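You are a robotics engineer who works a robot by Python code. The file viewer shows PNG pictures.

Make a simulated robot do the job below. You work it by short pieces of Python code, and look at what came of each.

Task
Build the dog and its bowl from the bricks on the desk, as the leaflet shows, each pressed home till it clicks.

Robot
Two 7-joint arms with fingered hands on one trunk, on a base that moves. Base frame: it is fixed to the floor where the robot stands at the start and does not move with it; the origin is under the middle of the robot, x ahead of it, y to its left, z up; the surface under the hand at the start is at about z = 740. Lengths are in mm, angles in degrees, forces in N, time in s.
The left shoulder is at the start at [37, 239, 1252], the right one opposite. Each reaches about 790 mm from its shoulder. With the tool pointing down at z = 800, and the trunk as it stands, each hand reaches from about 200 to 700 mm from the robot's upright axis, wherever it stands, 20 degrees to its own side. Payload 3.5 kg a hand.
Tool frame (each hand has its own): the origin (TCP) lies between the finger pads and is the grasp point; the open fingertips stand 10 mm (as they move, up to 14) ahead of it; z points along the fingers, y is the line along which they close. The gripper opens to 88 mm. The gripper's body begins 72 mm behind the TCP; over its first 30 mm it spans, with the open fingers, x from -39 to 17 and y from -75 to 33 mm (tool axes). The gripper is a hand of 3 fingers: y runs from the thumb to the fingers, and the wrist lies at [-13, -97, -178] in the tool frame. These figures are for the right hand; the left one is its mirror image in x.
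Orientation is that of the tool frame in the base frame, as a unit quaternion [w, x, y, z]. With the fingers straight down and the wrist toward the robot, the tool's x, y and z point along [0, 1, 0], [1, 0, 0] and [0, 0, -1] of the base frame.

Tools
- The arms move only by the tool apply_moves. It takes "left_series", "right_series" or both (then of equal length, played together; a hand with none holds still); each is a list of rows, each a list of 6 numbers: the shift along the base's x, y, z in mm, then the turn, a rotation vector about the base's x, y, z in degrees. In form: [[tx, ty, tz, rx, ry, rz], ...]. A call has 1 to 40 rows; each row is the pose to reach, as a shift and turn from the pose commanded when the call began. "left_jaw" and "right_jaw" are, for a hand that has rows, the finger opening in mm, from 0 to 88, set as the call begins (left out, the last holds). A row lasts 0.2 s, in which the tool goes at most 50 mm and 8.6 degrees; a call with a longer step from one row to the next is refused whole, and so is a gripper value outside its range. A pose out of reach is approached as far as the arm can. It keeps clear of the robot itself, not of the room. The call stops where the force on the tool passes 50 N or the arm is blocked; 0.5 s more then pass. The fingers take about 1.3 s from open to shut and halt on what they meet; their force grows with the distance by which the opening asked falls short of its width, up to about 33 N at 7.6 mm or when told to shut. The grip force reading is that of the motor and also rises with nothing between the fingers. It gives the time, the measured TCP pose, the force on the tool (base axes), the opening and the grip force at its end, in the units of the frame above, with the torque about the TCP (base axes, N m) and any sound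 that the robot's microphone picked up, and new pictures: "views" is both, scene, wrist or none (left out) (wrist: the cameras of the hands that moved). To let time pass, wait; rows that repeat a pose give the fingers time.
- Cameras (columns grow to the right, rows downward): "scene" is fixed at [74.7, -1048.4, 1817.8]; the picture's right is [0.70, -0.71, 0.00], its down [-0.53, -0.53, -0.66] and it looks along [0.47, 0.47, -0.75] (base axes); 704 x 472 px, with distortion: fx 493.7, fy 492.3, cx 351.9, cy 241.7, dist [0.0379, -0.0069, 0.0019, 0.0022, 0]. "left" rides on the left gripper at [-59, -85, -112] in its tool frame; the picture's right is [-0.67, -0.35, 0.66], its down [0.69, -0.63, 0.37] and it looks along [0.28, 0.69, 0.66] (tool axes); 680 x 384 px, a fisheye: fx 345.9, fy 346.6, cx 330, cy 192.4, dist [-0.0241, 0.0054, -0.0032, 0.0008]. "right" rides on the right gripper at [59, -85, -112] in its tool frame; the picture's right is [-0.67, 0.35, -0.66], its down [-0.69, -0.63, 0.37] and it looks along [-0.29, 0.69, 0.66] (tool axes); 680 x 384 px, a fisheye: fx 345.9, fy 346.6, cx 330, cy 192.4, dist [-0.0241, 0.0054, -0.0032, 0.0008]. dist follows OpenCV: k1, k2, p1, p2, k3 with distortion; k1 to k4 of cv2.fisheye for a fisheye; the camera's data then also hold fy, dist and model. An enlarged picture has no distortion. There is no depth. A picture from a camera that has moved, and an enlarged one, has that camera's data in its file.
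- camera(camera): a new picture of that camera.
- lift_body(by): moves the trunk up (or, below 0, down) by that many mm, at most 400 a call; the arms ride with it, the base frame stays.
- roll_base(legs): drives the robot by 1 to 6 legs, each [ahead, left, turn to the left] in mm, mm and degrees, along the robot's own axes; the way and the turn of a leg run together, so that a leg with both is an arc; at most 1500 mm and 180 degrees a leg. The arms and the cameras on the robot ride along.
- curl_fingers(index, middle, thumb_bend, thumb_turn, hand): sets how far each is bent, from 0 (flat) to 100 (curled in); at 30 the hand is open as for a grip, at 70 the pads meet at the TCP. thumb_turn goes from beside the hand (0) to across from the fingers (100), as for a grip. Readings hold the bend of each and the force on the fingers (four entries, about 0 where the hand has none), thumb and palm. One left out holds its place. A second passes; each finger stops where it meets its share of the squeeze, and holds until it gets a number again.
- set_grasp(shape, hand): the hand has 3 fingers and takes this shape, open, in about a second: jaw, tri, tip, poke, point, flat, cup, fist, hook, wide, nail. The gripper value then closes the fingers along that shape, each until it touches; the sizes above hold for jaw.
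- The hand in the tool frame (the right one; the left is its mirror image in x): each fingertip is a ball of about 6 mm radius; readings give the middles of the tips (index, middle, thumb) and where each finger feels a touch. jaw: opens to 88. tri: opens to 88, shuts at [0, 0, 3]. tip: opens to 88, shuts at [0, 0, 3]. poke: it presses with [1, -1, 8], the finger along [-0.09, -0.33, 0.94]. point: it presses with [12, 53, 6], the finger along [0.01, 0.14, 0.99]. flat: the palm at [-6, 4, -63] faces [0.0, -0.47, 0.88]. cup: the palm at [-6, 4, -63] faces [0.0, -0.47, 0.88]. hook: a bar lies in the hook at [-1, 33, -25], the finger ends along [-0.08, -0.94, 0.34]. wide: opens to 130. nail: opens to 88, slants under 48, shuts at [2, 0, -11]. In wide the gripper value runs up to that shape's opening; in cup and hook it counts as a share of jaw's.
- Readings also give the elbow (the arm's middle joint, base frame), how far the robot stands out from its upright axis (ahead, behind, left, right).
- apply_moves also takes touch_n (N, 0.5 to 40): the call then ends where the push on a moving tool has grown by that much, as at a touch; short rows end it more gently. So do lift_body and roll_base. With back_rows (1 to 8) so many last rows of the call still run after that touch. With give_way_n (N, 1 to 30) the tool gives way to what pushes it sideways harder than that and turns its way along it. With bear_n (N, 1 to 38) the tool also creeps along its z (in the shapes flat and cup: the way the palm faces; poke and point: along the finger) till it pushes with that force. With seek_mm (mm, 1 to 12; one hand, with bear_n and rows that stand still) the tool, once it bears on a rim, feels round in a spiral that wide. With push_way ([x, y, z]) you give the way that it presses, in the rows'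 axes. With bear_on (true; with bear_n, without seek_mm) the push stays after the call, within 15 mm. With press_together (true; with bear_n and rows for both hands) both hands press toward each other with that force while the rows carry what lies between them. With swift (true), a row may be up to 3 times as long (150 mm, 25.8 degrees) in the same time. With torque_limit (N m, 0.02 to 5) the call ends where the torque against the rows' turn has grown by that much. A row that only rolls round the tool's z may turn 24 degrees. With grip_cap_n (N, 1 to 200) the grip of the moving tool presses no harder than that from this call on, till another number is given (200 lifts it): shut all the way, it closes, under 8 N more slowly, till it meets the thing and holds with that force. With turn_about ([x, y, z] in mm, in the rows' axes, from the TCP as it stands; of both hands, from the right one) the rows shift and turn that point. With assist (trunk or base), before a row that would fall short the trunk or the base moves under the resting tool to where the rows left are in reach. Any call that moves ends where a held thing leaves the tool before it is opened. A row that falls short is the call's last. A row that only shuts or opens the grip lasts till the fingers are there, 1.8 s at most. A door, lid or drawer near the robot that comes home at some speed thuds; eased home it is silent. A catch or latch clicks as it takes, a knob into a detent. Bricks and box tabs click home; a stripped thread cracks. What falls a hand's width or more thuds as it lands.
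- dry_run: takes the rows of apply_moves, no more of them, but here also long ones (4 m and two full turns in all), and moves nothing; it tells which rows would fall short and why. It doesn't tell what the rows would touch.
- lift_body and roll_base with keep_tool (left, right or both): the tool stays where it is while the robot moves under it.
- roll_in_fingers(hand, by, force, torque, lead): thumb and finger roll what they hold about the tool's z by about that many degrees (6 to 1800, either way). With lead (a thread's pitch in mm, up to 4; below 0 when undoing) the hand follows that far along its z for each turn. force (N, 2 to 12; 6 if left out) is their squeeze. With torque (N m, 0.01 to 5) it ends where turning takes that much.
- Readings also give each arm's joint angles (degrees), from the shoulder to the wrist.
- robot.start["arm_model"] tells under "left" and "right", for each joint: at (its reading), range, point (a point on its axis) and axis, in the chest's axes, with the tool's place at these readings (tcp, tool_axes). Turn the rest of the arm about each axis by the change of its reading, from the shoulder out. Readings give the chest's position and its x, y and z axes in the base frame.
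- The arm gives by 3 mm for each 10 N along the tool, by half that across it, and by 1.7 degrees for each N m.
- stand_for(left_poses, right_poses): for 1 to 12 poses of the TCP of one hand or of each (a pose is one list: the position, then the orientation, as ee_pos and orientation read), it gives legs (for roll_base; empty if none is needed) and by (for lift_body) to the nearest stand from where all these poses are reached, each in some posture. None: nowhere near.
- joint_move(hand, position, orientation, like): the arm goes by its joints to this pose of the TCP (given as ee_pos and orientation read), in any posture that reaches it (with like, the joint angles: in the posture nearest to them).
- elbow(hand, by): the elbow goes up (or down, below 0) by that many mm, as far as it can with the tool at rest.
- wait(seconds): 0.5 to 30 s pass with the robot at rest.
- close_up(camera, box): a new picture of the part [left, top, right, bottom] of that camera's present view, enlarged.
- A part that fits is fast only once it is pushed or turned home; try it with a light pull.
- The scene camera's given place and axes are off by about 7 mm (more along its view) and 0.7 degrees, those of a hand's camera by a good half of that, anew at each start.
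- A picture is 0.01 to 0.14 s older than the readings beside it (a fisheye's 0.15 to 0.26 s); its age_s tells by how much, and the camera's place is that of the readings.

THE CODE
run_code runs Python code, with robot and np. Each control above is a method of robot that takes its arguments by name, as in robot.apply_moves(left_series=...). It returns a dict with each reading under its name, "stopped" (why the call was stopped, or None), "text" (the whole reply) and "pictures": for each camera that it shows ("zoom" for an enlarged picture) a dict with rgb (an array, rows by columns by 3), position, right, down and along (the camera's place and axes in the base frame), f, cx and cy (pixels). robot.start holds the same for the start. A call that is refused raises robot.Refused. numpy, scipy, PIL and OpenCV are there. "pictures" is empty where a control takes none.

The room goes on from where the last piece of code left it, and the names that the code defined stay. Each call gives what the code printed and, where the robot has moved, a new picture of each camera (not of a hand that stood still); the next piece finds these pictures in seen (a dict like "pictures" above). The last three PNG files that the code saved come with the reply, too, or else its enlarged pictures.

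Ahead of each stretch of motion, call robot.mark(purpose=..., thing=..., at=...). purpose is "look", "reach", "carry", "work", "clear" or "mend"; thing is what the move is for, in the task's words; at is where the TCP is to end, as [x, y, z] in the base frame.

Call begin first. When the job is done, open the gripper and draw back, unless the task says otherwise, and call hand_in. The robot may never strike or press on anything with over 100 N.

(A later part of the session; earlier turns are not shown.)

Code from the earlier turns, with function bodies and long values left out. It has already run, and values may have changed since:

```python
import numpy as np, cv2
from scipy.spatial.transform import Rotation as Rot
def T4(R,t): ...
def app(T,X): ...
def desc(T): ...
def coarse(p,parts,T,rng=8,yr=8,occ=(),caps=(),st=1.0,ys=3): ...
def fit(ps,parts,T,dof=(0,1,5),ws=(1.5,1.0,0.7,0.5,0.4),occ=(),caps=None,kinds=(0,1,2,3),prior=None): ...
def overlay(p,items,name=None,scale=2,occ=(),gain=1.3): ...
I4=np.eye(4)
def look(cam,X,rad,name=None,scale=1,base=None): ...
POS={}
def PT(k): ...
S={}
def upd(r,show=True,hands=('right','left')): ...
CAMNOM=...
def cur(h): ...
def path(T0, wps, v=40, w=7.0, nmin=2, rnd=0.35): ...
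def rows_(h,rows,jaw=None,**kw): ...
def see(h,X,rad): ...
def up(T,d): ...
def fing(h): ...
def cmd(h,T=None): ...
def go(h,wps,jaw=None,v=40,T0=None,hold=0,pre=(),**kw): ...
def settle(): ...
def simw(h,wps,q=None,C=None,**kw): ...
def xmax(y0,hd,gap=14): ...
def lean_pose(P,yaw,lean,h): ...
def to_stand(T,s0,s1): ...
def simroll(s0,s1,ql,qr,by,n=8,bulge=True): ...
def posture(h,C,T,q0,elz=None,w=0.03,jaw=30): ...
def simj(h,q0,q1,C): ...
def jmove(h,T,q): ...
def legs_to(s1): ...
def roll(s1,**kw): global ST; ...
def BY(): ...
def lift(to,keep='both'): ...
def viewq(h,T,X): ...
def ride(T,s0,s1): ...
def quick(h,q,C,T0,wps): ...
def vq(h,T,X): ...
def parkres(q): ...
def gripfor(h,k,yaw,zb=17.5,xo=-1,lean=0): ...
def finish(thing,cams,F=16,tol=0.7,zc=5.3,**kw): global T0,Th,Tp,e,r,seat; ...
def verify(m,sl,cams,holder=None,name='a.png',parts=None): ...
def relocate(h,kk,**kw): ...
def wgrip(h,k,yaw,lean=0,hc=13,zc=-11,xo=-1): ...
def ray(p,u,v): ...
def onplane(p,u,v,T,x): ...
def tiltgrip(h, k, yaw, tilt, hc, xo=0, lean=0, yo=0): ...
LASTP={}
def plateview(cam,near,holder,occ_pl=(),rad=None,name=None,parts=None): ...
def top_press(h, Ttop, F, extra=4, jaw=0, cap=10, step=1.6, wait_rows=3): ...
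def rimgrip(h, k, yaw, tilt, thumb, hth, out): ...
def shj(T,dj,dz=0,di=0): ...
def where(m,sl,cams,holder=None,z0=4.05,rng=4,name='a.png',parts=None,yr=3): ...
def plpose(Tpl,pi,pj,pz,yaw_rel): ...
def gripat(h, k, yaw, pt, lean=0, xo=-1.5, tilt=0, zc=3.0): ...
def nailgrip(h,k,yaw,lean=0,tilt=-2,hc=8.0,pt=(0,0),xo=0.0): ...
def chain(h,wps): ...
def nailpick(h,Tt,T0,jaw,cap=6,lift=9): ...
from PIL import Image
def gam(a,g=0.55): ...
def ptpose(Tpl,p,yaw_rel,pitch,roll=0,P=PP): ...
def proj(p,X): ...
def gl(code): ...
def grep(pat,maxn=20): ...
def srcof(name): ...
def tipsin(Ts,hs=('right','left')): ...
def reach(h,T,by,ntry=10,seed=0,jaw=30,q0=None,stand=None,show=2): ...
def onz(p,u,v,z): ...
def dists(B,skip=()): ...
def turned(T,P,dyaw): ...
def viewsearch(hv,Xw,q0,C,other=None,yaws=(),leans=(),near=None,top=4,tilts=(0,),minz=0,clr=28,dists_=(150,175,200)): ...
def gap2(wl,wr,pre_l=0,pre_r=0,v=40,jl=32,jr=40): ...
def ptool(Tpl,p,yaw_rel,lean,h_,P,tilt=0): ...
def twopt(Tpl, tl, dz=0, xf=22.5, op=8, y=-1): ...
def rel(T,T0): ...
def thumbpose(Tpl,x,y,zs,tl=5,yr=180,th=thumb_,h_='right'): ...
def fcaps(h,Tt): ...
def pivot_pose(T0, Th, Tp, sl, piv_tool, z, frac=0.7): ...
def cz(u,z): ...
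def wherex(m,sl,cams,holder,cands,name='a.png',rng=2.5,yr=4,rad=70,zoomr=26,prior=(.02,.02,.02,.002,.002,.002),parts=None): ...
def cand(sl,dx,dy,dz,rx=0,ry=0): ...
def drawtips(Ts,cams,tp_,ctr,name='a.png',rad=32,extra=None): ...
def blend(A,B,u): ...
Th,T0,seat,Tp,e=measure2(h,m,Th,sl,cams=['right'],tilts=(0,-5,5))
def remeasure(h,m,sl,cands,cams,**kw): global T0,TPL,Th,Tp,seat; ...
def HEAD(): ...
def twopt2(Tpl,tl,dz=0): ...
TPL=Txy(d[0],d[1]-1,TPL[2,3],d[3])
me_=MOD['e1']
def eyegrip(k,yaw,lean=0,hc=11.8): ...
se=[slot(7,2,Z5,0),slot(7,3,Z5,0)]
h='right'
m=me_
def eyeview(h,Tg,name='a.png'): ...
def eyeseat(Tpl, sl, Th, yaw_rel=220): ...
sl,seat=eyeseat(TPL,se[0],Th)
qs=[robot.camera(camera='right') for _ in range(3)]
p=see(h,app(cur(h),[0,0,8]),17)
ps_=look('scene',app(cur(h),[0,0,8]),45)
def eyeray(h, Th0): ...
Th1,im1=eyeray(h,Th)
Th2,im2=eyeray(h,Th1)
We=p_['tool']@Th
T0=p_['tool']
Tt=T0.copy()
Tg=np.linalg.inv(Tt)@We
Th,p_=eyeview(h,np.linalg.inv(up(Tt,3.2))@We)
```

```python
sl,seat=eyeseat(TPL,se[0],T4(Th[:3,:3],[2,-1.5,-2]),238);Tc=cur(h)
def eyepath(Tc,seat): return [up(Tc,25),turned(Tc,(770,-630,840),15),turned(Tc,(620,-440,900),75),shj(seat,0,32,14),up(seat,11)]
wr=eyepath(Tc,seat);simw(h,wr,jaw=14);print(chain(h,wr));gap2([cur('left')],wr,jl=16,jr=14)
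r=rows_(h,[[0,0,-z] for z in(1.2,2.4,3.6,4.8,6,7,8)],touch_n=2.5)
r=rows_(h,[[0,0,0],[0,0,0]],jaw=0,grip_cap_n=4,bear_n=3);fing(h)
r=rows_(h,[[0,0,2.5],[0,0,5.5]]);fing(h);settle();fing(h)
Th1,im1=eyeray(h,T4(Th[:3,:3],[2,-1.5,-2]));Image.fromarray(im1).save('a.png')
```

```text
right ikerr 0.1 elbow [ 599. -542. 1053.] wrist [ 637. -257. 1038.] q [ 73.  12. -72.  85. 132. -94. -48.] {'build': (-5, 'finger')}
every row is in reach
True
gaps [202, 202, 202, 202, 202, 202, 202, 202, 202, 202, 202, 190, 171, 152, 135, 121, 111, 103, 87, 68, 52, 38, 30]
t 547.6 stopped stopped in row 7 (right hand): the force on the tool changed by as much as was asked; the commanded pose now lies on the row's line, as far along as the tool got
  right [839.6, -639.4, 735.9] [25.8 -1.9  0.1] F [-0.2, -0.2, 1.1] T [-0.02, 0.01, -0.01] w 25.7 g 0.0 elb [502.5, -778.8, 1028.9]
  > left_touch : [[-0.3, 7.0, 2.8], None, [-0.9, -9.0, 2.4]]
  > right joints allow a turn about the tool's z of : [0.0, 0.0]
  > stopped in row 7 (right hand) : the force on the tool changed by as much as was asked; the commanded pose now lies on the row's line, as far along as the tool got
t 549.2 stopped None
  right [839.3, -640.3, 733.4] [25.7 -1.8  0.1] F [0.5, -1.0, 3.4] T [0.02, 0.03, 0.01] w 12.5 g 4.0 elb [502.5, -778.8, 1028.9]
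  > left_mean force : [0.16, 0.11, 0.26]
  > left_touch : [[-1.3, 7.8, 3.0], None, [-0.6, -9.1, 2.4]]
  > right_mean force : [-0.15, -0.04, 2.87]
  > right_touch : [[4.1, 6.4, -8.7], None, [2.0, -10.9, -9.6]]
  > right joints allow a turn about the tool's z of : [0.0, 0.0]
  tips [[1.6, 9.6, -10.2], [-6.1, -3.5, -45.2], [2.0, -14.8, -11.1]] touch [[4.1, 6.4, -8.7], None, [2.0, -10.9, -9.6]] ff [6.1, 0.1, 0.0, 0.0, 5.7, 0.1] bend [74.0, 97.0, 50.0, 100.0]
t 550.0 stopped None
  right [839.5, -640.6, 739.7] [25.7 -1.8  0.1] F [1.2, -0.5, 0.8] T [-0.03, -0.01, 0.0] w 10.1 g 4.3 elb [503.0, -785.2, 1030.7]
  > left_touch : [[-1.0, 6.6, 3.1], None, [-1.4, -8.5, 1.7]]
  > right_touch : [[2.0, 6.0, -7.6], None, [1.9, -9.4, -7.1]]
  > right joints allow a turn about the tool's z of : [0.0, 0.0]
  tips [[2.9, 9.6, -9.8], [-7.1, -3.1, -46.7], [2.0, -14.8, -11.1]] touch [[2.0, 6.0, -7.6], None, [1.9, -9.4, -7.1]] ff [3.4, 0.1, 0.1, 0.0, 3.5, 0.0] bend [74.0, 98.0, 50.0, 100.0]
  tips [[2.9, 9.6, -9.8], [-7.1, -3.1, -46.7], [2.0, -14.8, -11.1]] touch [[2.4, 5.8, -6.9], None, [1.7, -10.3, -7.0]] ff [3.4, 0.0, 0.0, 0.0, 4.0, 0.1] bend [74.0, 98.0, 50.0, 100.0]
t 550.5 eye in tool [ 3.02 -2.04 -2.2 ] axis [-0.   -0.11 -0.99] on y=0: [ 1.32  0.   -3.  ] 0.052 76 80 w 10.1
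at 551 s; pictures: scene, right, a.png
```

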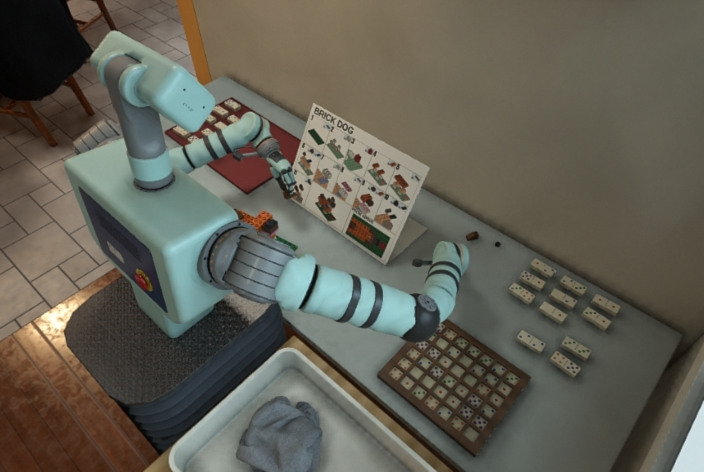

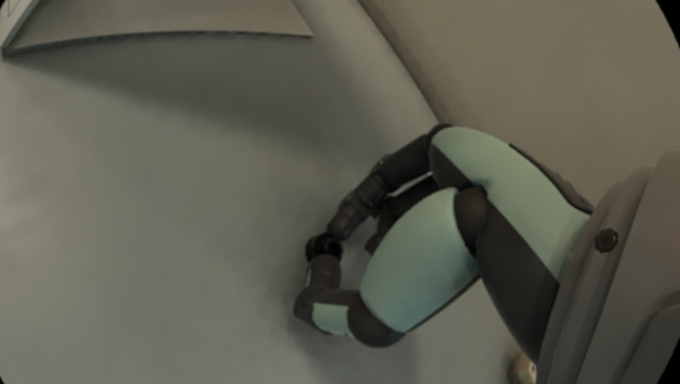

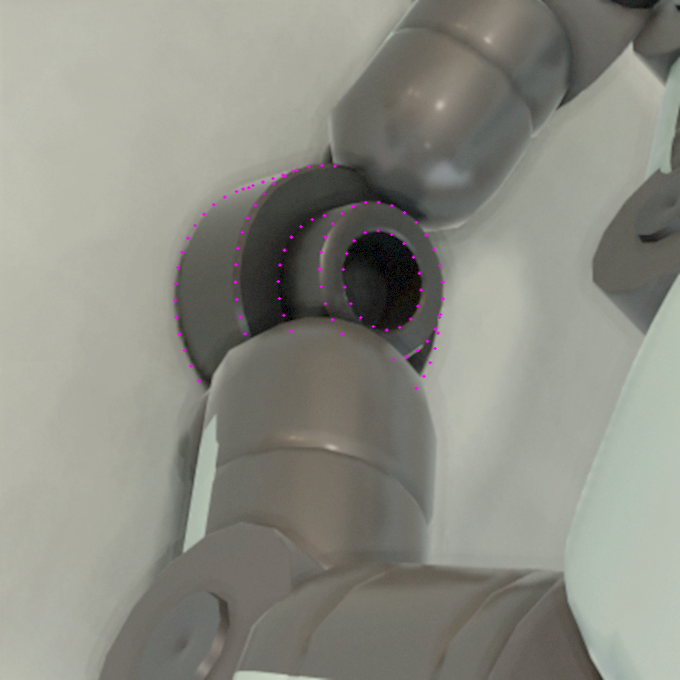

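```python
Th=Th1;Tc=cur(h)
wr=[T4(Tc[:3,:3],(815,-636,746)),turned(Tc,(700,-590,748),22),turned(Tc,(625,-410,750),68)]
qq,w_,_=simw(h,wr,jaw=14);ok=chain(h,wr);print(len(path(Tc,wr,48)))
sl,seat=eyeseat(TPL,se[0],Th,232)
simw(h,[turned(Tc,(600,-350,860),100),shj(seat,0,26,12),up(seat,11)],q=qq,jaw=14)
if ok and w_['leaflet'][0]>15:
    r=go(h,wr,v=48);fing(h);settle();fing(h)
    Th1,im1=eyeray(h,Th);Image.fromarray(im1).save('a.png')
```

```text
right ikerr 0.1 elbow [ 522. -754. 1017.] wrist [ 645. -512.  925.] q [ 48.  48. -71. 102.  93. -48. -27.] {'leaflet': (38, 'finger'), 'dice': (58, 'finger')}
every row is in reach
12
right ikerr 0.1 elbow [ 609. -542. 1083.] wrist [ 610. -256. 1051.] q [ 79.  14. -78.  91. 124. -84. -41.] {'build': (-7, 'finger')}
t 553.3 stopped None
  right [625.2, -410.9, 748.5] [94.1 -2.1 -0.1] F [-0.4, 0.4, 0.1] T [-0.01, -0.03, 0.0] w 9.4 g 3.9 elb [520.1, -756.6, 1019.1]
  > left_touch : [[-1.5, 7.0, 3.5], None, [-0.9, -8.5, 2.4]]
  > right_touch : [[3.5, 4.8, -7.8], None, [1.9, -10.2, -6.1]]
  > right joints allow a turn about the tool's z of : [140.0, -230.0]
  tips [[2.8, 8.9, -10.4], [-7.1, -3.1, -46.7], [2.2, -14.3, -11.9]] touch [[3.5, 4.8, -7.8], None, [1.9, -10.2, -6.1]] ff [2.9, 0.1, 0.0, 0.1, 3.9, 0.1] bend [74.0, 98.0, 50.0, 100.0]
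  tips [[2.8, 8.9, -10.4], [-7.1, -3.1, -46.7], [2.2, -14.3, -11.9]] touch [[3.0, 5.7, -8.0], None, [2.4, -9.5, -5.9]] ff [3.0, 0.0, 0.0, 0.0, 4.0, 0.0] bend [74.0, 98.0, 50.0, 100.0]
t 553.8 eye in tool [ 2.64 -0.34 -0.24] axis [-0.1  -0.19 -0.98] on y=0: [ 1.5   0.   -2.74] 0.05 60 71 w 9.4
at 554 s; pictures: scene, right, a.png
```

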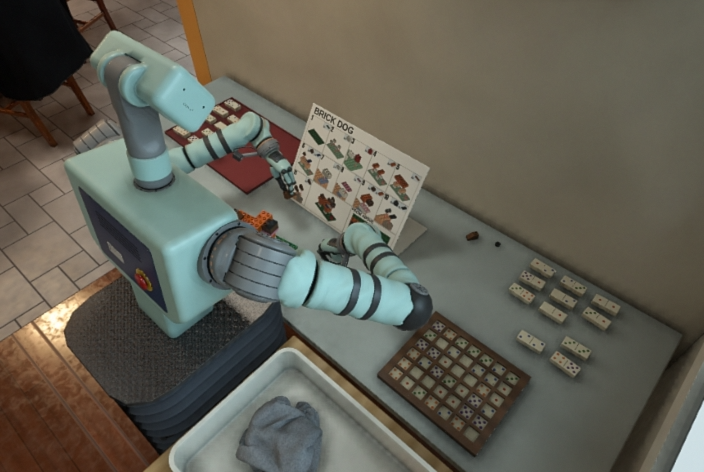

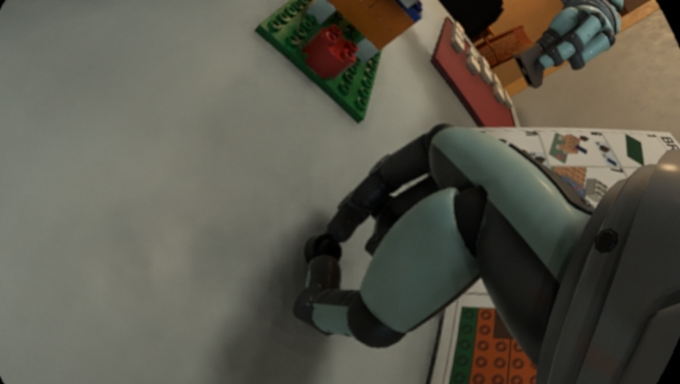

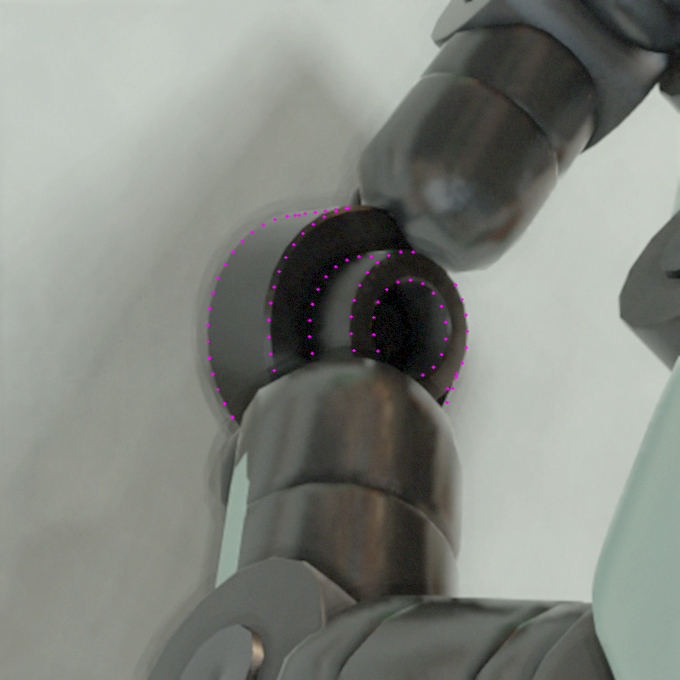

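```python
Th=Th1.copy();Th[:3,3]+=np.array([0.7,-1.0,-1.35])
sl,seat=eyeseat(TPL,se[0],Th,230);Tc=cur(h);print(desc(seat),seat[:3,2].round(2))
wr=[turned(Tc,(605,-360,840),25),shj(seat,0,28,22),up(seat,10)];g_=gap2([cur('left')],wr,jl=16,jr=14,v=48)
if g_>12:
    r=go(h,wr,v=48);settle();fing(h)
    B0=np.linalg.inv(LASTP['right'])@cur(h)@Th
    Bp,Ts=remeasure(h,m,sl,[cand(sl,0,0,10)],['left'],rng=3.5,yr=0)
```

```text
[537.19, -234.03, 853.27, -116.45, 5.84, -169.08] [ 0.21  0.   -0.98]
gaps [141, 125, 112, 102, 94, 88, 84, 77, 73, 68, 62]
t 557.3 stopped None
  right [535.5, -233.0, 864.4] [152.4  11.   -5.7] F [-0.3, -0.4, 0.6] T [-0.01, 0.01, 0.04] w 8.2 g 4.1 elb [611.3, -553.8, 1087.5]
  > left_touch : [[-0.3, 8.9, 2.5], None, [-0.4, -7.6, 2.2]]
  > right_touch : [[3.4, 4.1, -8.9], None, [3.5, -11.1, -4.7]]
  > right joints allow a turn about the tool's z of : [140.0, -210.0]
  tips [[2.6, 7.9, -11.1], [-7.1, -3.1, -46.7], [2.2, -13.3, -10.4]] touch [[4.4, 3.9, -8.7], None, [3.9, -11.0, -5.0]] ff [3.0, 0.0, 0.0, 0.0, 10.4, 0.0] bend [75.0, 98.0, 50.0, 100.0]
right plate [539.33, -212.21, 739.03, -77.54, 0.11, -0.0] 0.123 2308 2741
  local right [ 0.    0.02 -0.08] 0.06 384 430
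left plate [538.2, -213.75, 740.63, -77.6, -0.18, 0.15] 0.159 2175 2337
  local left [ 0.47 -0.25 -0.25] 0.064 900 937
0.0972 plate-frame offset [-0.52  1.04 10.3 ] rot [-4.9  3.4 -1.8] corner z [ 9.4  9.6 11.  11.2] 0.07 119 126
Th [4.0, -1.68, -1.28, 95.61, 16.58, -172.59] F [0.4, 0.0, 0.3]
at 558 s; pictures: scene, right, a.png
```

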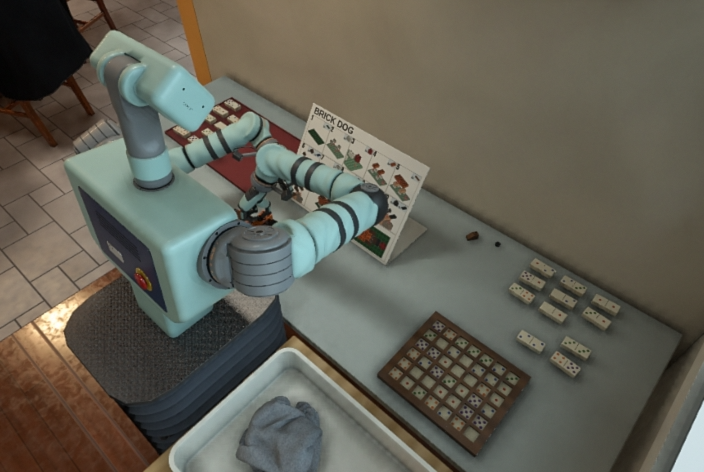

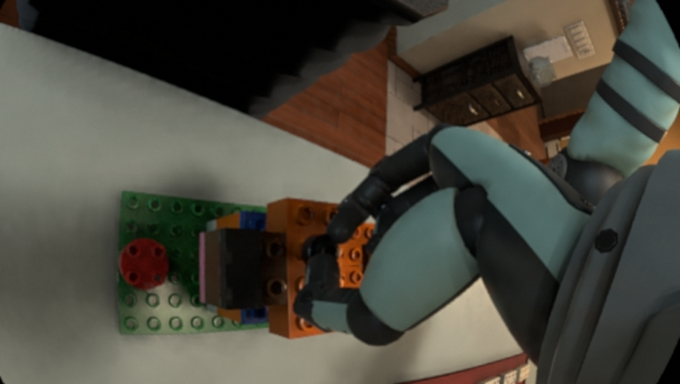

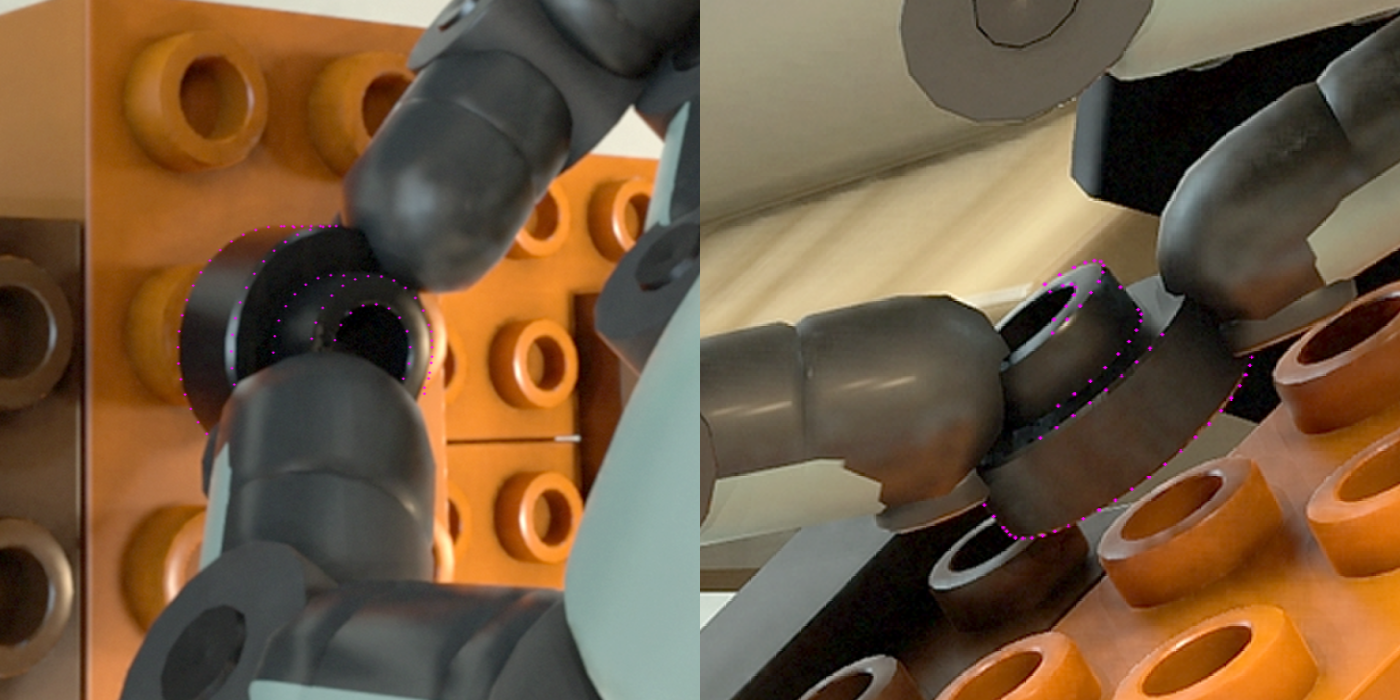

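```python
def roundseat(T0,Th,Tp,sl,z=0):
    # least turn that sets the round piece upright on its stud at height z
    W=T0@Th;a=W[:3,2];b=Tp[:3,2];ax=np.cross(a,b);R_=Rot.from_rotvec(ax/max(np.linalg.norm(ax),1e-9)*np.arcsin(np.linalg.norm(ax))).as_matrix()
    return T4(R_@W[:3,:3],app(Tp@sl,[0,0,z]))@np.linalg.inv(Th)
Tt=roundseat(T0,Th,Tp,sl,4.7);print(np.round(rel(Tt,T0),2))
r=rows_(h,[rel(up(blend(T0,Tt,0.7),1.5),T0),rel(up(Tt,1),T0),rel(Tt,T0)]);settle();fing(h)
Bp,Ts=remeasure(h,m,sl,[cand(sl,0,0,4.7)],['left'],rng=2,yr=0)
```

```text
[-0.79 -0.75 -5.72 -2.37 -5.49 -0.03]
t 558.7 stopped None
  right [535.5, -233.7, 858.7] [152.2  16.7  -6.4] F [0.0, 0.6, 2.7] T [0.0, 0.06, -0.03] w 8.3 g 4.3 elb [614.0, -543.7, 1095.3]
  > left_touch : [[0.1, 8.2, 3.5], None, [-0.7, -8.6, 2.0]]
  > right_touch : [[5.0, 3.8, -9.2], None, [4.2, -11.0, -4.6]]
  > right joints allow a turn about the tool's z of : [140.0, -100.0]
  tips [[2.5, 6.8, -11.1], [-7.1, -3.1, -46.7], [2.2, -13.3, -10.4]] touch [[4.4, 4.4, -9.0], None, [3.4, -10.7, -5.3]] ff [6.5, 0.0, 0.1, 0.1, 11.2, 0.0] bend [75.0, 98.0, 50.0, 100.0]
right plate [539.73, -211.54, 740.27, -77.56, 0.12, 0.01] 0.121 2299 2697
  local right [0.03 0.07 0.07] 0.058 368 404
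left plate [538.16, -213.82, 740.62, -77.57, -0.24, 0.16] 0.151 2125 2283
  local left [ 0.49 -0.25 -0.25] 0.068 764 803
0.0947 plate-frame offset [0.28 0.01 6.05] rot [ 0.5 -0.5  8.8] corner z [6.1 6.2 6.  6. ] 0.072 101 111
Th [4.2, -2.18, -1.47, 84.59, 16.73, -175.64] F [-0.1, 1.2, 2.8]
at 559 s; pictures: scene, right, a.png
```

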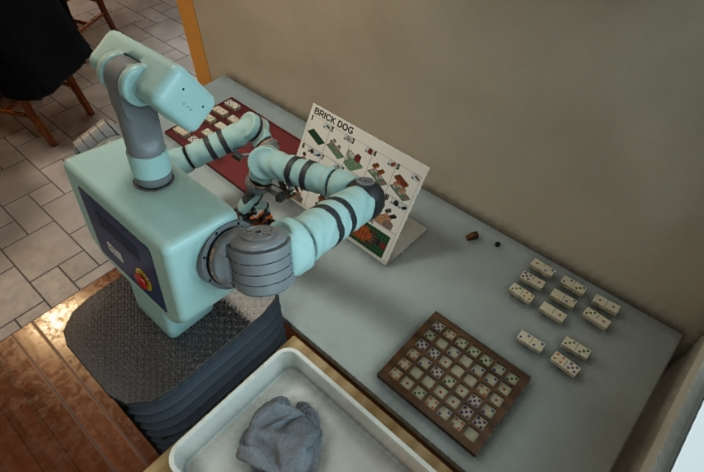

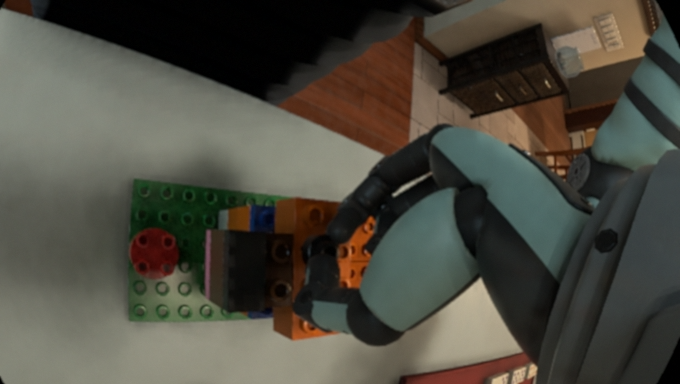

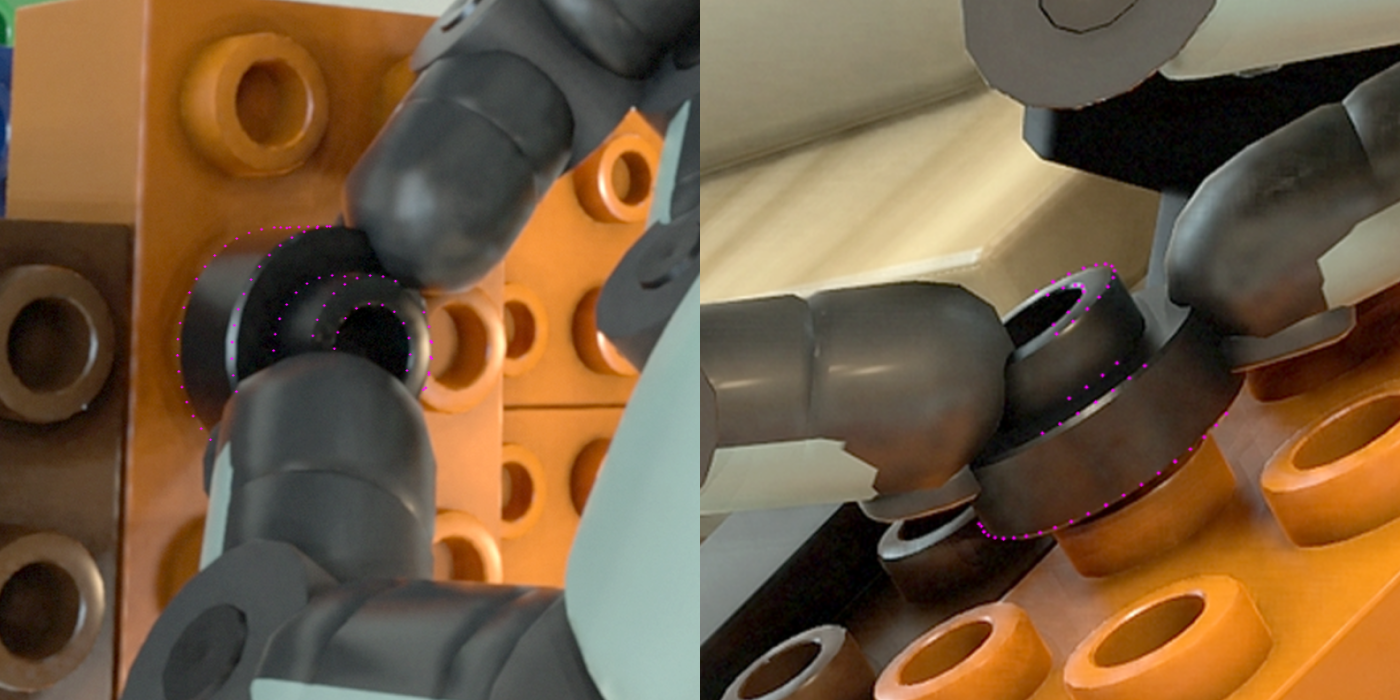

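```python
def about(T,P,axis,deg):
    R_=Rot.from_rotvec(np.radians(deg)*np.array(axis)/np.linalg.norm(axis)).as_matrix();return T4(R_@T[:3,:3],P+R_@(T[:3,3]-P))
Tc=cmd(h,T0);print(np.round(rel(Tc,T0),2))
Pb=app(Tp@sl,[0,0,6.05]);ax=T0[:3,0].copy();ax[2]=0
Tb=roundseat(T0,Th,Tp,sl,6.05);Tb=T4(T0[:3,:3],T0[:3,3]+Pb-(T0@Th)[:3,3])
seq=[(-4,5.6),(-8,4.6),(-8,3.6),(-8,2.8),(-8,2.2)]
rows=[np.array(rel(up(about(Tb,Pb,ax,a_),z_-6.05+1.3),T0)) for a_,z_ in seq];print(np.round(rows,1))
robot.mark(purpose='work',thing='seat the eye on its stud',at=[float(v) for v in up(Tb,-6)[:3,3]])
r=rows_(h,rows);settle();fing(h)
Bp,Ts=remeasure(h,m,sl,[cand(sl,0,0,3.2)],['left'],rng=2,yr=0)
```

```text
[ 0.14 -0.19 -0.81  0.    0.    0.  ]
[[-0.2  0.3  1.   1.8  3.6 -0. ]
 [-0.3  0.4  0.1  3.5  7.2 -0. ]
 [-0.3  0.4 -0.9  3.5  7.2 -0. ]
 [-0.3  0.4 -1.7  3.5  7.2 -0. ]
 [-0.3  0.4 -2.3  3.5  7.2 -0. ]]
t 560.3 stopped None
  right [536.1, -234.5, 856.3] [152.2   8.8  -6.1] F [-0.5, -0.4, 1.8] T [-0.01, 0.02, -0.01] w 8.3 g 4.6 elb [609.9, -558.4, 1076.0]
  > left_touch : [[-0.3, 8.0, 2.7], None, [0.1, -8.1, 2.0]]
  > right_touch : [[3.8, 3.8, -9.0], None, [3.7, -11.1, -5.0]]
  > right joints allow a turn about the tool's z of : [140.0, -200.0]
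  tips [[2.5, 6.8, -11.1], [-7.1, -3.1, -46.7], [2.2, -13.3, -10.4]] touch [[4.3, 4.3, -9.3], None, [4.7, -11.2, -5.4]] ff [3.6, 0.0, 0.0, 0.1, 11.9, 0.0] bend [75.0, 98.0, 50.0, 100.0]
right plate [540.02, -212.13, 738.57, -77.47, -0.0, -0.03] 0.115 2083 2508
  local right [-0.03  0.02 -0.05] 0.054 363 396
left plate [538.17, -213.86, 740.67, -77.54, -0.26, 0.16] 0.156 2108 2267
  local left [ 0.45 -0.17 -0.23] 0.063 729 752
0.1067 plate-frame offset [0.26 0.17 3.79] rot [-5.9  3.6 -7.9] corner z [2.7 3.1 4.5 4.9] 0.062 100 112
Th [4.17, -2.1, -1.32, 101.72, 14.32, -170.61] F [-0.8, 0.2, 1.0]
at 561 s; pictures: scene, right, a.png
```

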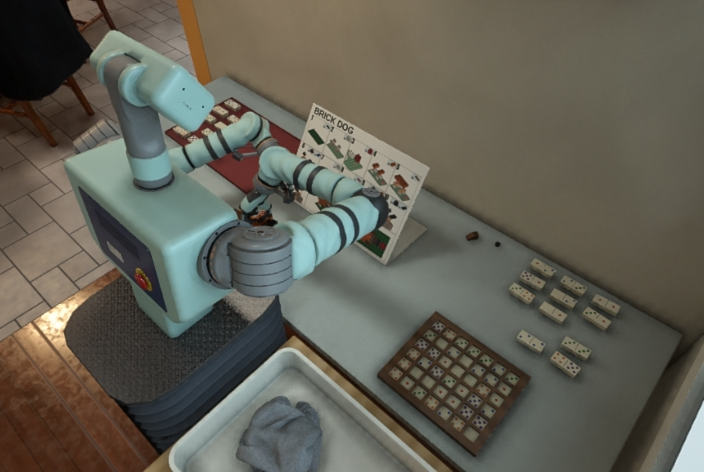

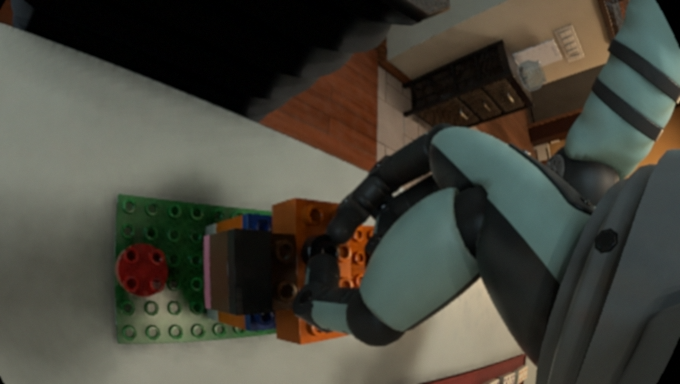

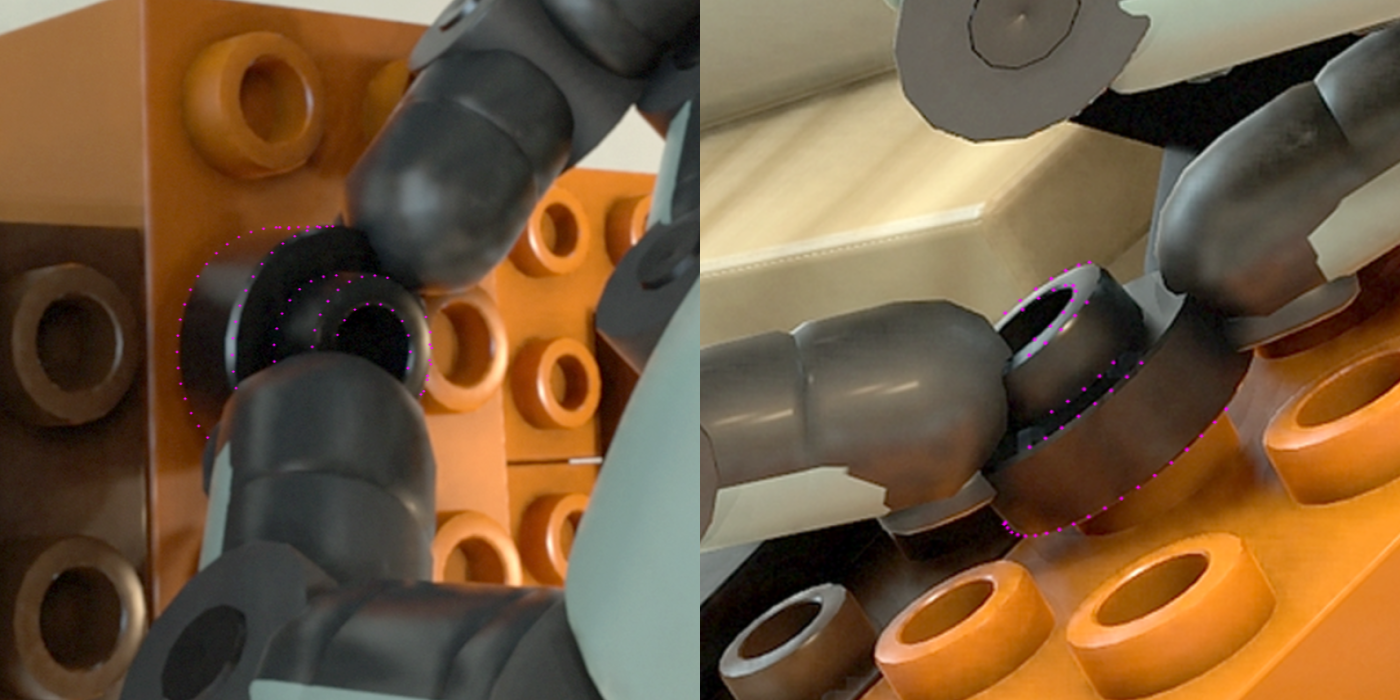

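```python
r=rows_(h,[[-0.1,0.1,-0.7],[-0.1,0.1,-1.4],[-0.1,0.1,-2.0]]);settle();fing(h);print(r.get('heard'))
Bp,Ts=remeasure(h,m,sl,[cand(sl,0,0,3.0)],['left'],rng=2,yr=0)
```

```text
t 561.6 stopped None
  right [535.0, -233.3, 856.2] [152.2   8.8  -6.1] F [0.8, 0.1, 4.3] T [-0.05, 0.04, 0.02] w 8.8 g 4.2 elb [608.8, -558.1, 1076.0]
  > left_touch : [[-0.7, 9.3, 3.2], None, [0.1, -8.0, 2.2]]
  > right_touch : [[3.6, 3.9, -8.1], None, [3.7, -11.0, -5.3]]
  > right joints allow a turn about the tool's z of : [140.0, -200.0]
  tips [[3.5, 7.5, -11.5], [-7.1, -3.1, -46.7], [1.8, -14.6, -11.3]] touch [[3.9, 3.8, -7.8], None, [2.3, -11.0, -5.1]] ff [4.3, 0.0, 0.1, 0.0, 14.4, 0.1] bend [75.0, 98.0, 50.0, 100.0]
None
right plate [539.15, -212.13, 740.55, -77.52, -0.06, 0.0] 0.111 2146 2559
  local right [0.04 0.05 0.07] 0.062 365 399
left plate [538.08, -213.88, 740.59, -77.57, -0.25, 0.18] 0.155 2104 2273
  local left [ 0.45 -0.18 -0.21] 0.069 728 761
0.0959 plate-frame offset [0.18 0.08 3.05] rot [ -7.4   4.6 -13.5] corner z [1.6 2.3 3.8 4.5] 0.072 111 125
Th [3.79, -2.42, -1.69, 107.74, 15.12, -169.13] F [1.5, 0.7, 3.5]
at 562 s; pictures: scene, a.png
```

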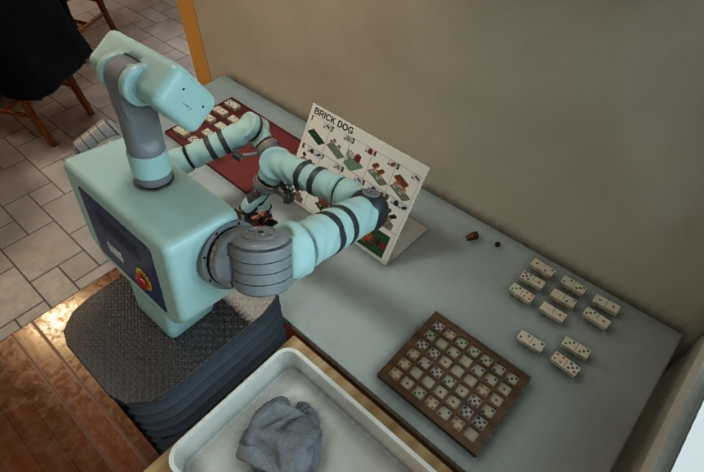

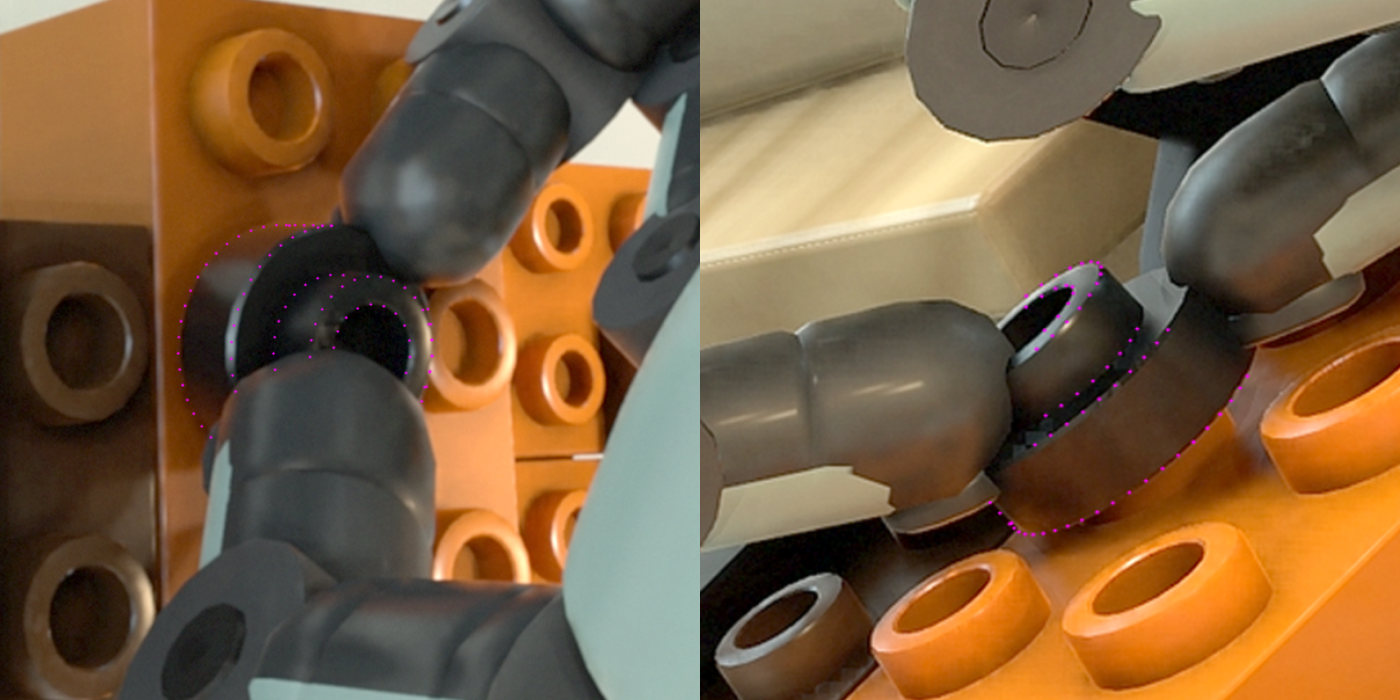

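```python
robot.mark(purpose='clear',thing='black round 1x1 (eye)',at=[float(v) for v in up(cur(h),20)[:3,3]])
r=rows_(h,[[0,0,0.5],[0,0,1.0],[0,0,1.2]],jaw=17);settle();fing(h)
Bp,Ts=wherex(m,sl,['right','left'],'right',[Bp,cand(sl,0,0,3.2)],rng=2,yr=0)
```

```text
t 564.0 stopped None
  right [535.3, -233.0, 856.0] [152.3   8.6  -6.1] F [1.5, -0.9, 4.3] T [0.02, 0.06, 0.04] w 18.7 g 0.1 elb [608.8, -558.1, 1076.0]
  > left_touch : [[-1.5, 8.0, 3.6], None, [-1.1, -7.9, 1.6]]
  > right_touch : [[2.7, 19.4, -6.2], None, None]
  > right joints allow a turn about the tool's z of : [140.0, -200.0]
  tips [[1.8, 15.1, -9.6], [-7.2, -2.7, -39.8], [1.8, -16.2, -11.7]] touch [[3.1, 20.3, -6.2], None, None] ff [4.8, 0.1, 0.0, 0.0, 0.0, 0.0] bend [71.0, 93.0, 50.0, 100.0]
right plate [537.19, -210.17, 739.8, -77.91, -0.16, 0.06] 0.113 2166 2594
  local right [-0.07 -0.03 -0.15] 0.066 379 413
left plate [535.82, -211.82, 740.54, -77.85, -0.28, 0.25] 0.153 2116 2258
  local left [ 0.29 -0.2  -0.2 ] 0.067 709 725
0.0974 plate-frame offset [ 0.14 -0.04  3.01] rot [-6.7  4.4 -8.5] corner z [1.7 2.2 3.8 4.3] 0.099 198 216
0.0944 plate-frame offset [ 0.12 -0.03  3.01] rot [-6.2  5.1  2. ] corner z [1.9 2.  4.1 4.1] 0.102 193 215
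at 564 s; pictures: scene, right, a.png
```

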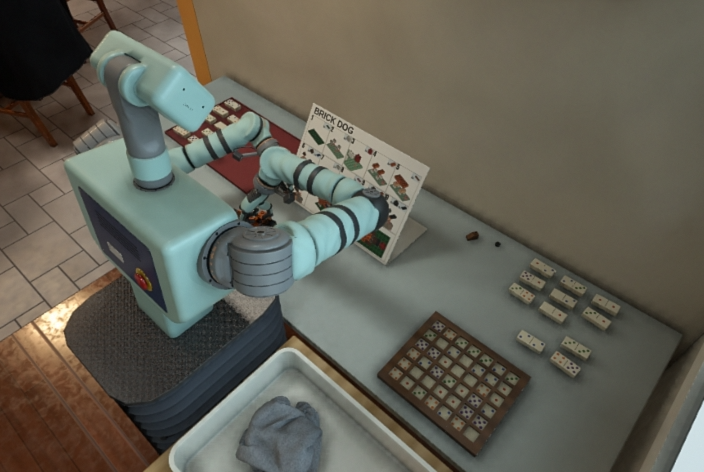

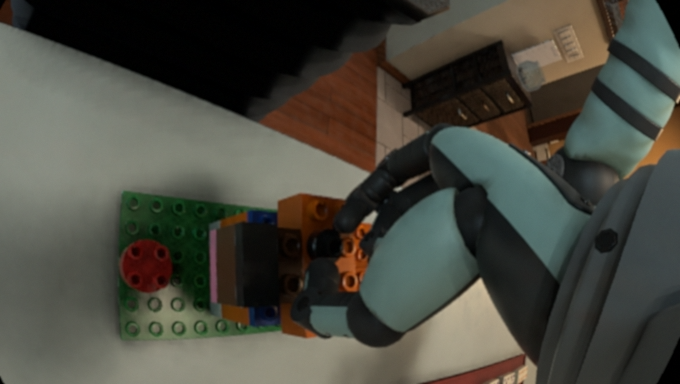

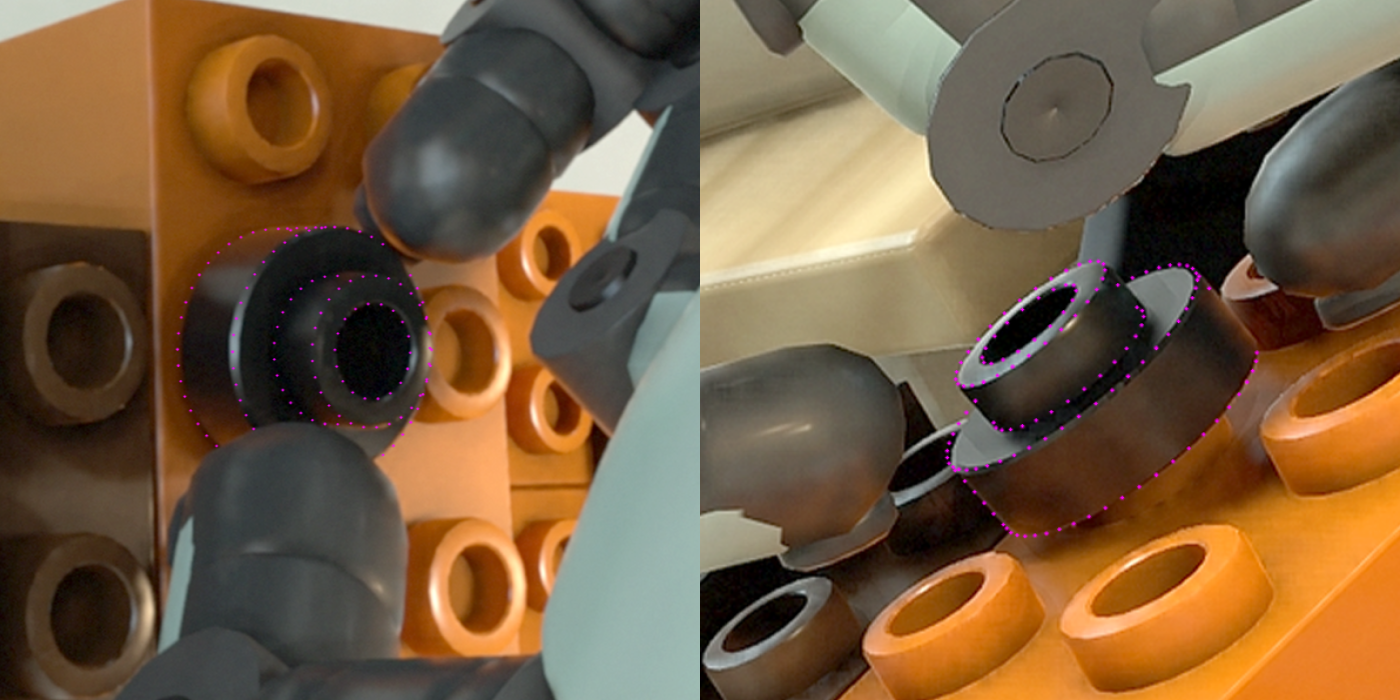

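```python
T0=Ts[0][0]['tool'];Tp=Ts[0][1]
def nailtop(Tp,Bp,yaw_rel,h_='right'):
    top=app(Bp,[0,0,10.35]);c=(top+np.r_[Bp[:2,3],top[2]])/2
    return ptool(Tp,c,yaw_rel,0,h_,[2.2 if h_=='right' else -2.2,-1.8,-3.0],tilt=-2)
Tq=nailtop(Tp,Bp,230);print(np.round(rel(Tq,T0),1))
r=rows_(h,[[0,0,4],rel(up(blend(T0,Tq,0.4),7),T0),rel(up(Tq,6),T0)])
r=rows_(h,[[0,0,0],[0,0,-1],[0,0,-2.5]],jaw=0,grip_cap_n=10);settle();fing(h)
Bp,Ts=wherex(m,sl,['right','left'],'right',[Bp],rng=2,yr=0)
tp_=app(np.linalg.inv(Ts[0][1])@Ts[0][0]['tool'],np.array(S[h+'_fingertips']));print((tp_-sl[:3,3]).round(1).tolist())
```

```text
[-3.6  0.3  7.9 -0.4 12.2 -0.4]
t 565.5 stopped None
  right [532.0, -233.3, 870.0] [152.   -1.7   0. ] F [-0.4, 0.8, -0.2] T [0.02, -0.01, -0.02] w 18.2 g 0.0 elb [605.8, -558.1, 1072.5]
  > left_touch : [[-0.3, 8.0, 3.1], None, [-1.1, -8.2, 1.6]]
  > right joints allow a turn about the tool's z of : [150.0, -200.0]
t 567.2 stopped None
  right [531.2, -232.1, 866.2] [152.   -1.6  -0.2] F [-0.1, -0.8, 0.3] T [-0.03, 0.0, 0.01] w 0.1 g 10.0 elb [606.6, -559.2, 1068.0]
  > left_touch : [[-0.4, 7.9, 2.6], None, [-1.1, -7.2, 2.0]]
  > right joints allow a turn about the tool's z of : [150.0, -200.0]
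  tips [[3.7, 1.7, -10.8], [-6.4, -2.5, -46.3], [1.7, -5.9, -11.9]] touch [[3.1, 20.3, -6.2], None, None] ff [0.0, 0.0, 0.0, 0.1, 0.0, 0.0] bend [77.0, 98.0, 54.0, 100.0]
right plate [537.91, -208.9, 739.19, -77.94, -0.15, 0.1] 0.107 2519 2955
  local right [0.11 0.08 0.1 ] 0.05 518 589
left plate [535.12, -210.92, 740.53, -78.01, -0.29, 0.24] 0.148 2197 2367
  local left [ 0.32 -0.19 -0.2 ] 0.062 826 882
0.0893 plate-frame offset [-0.18  0.01  2.96] rot [-6.3  6.9 -2.8] corner z [1.8 1.6 4.3 4.1] 0.097 144 157
[[0.4, -2.3, 23.0], [-3.9, 8.2, 58.4], [3.8, 4.8, 23.9]]
at 568 s; pictures: scene, right, a.png
```

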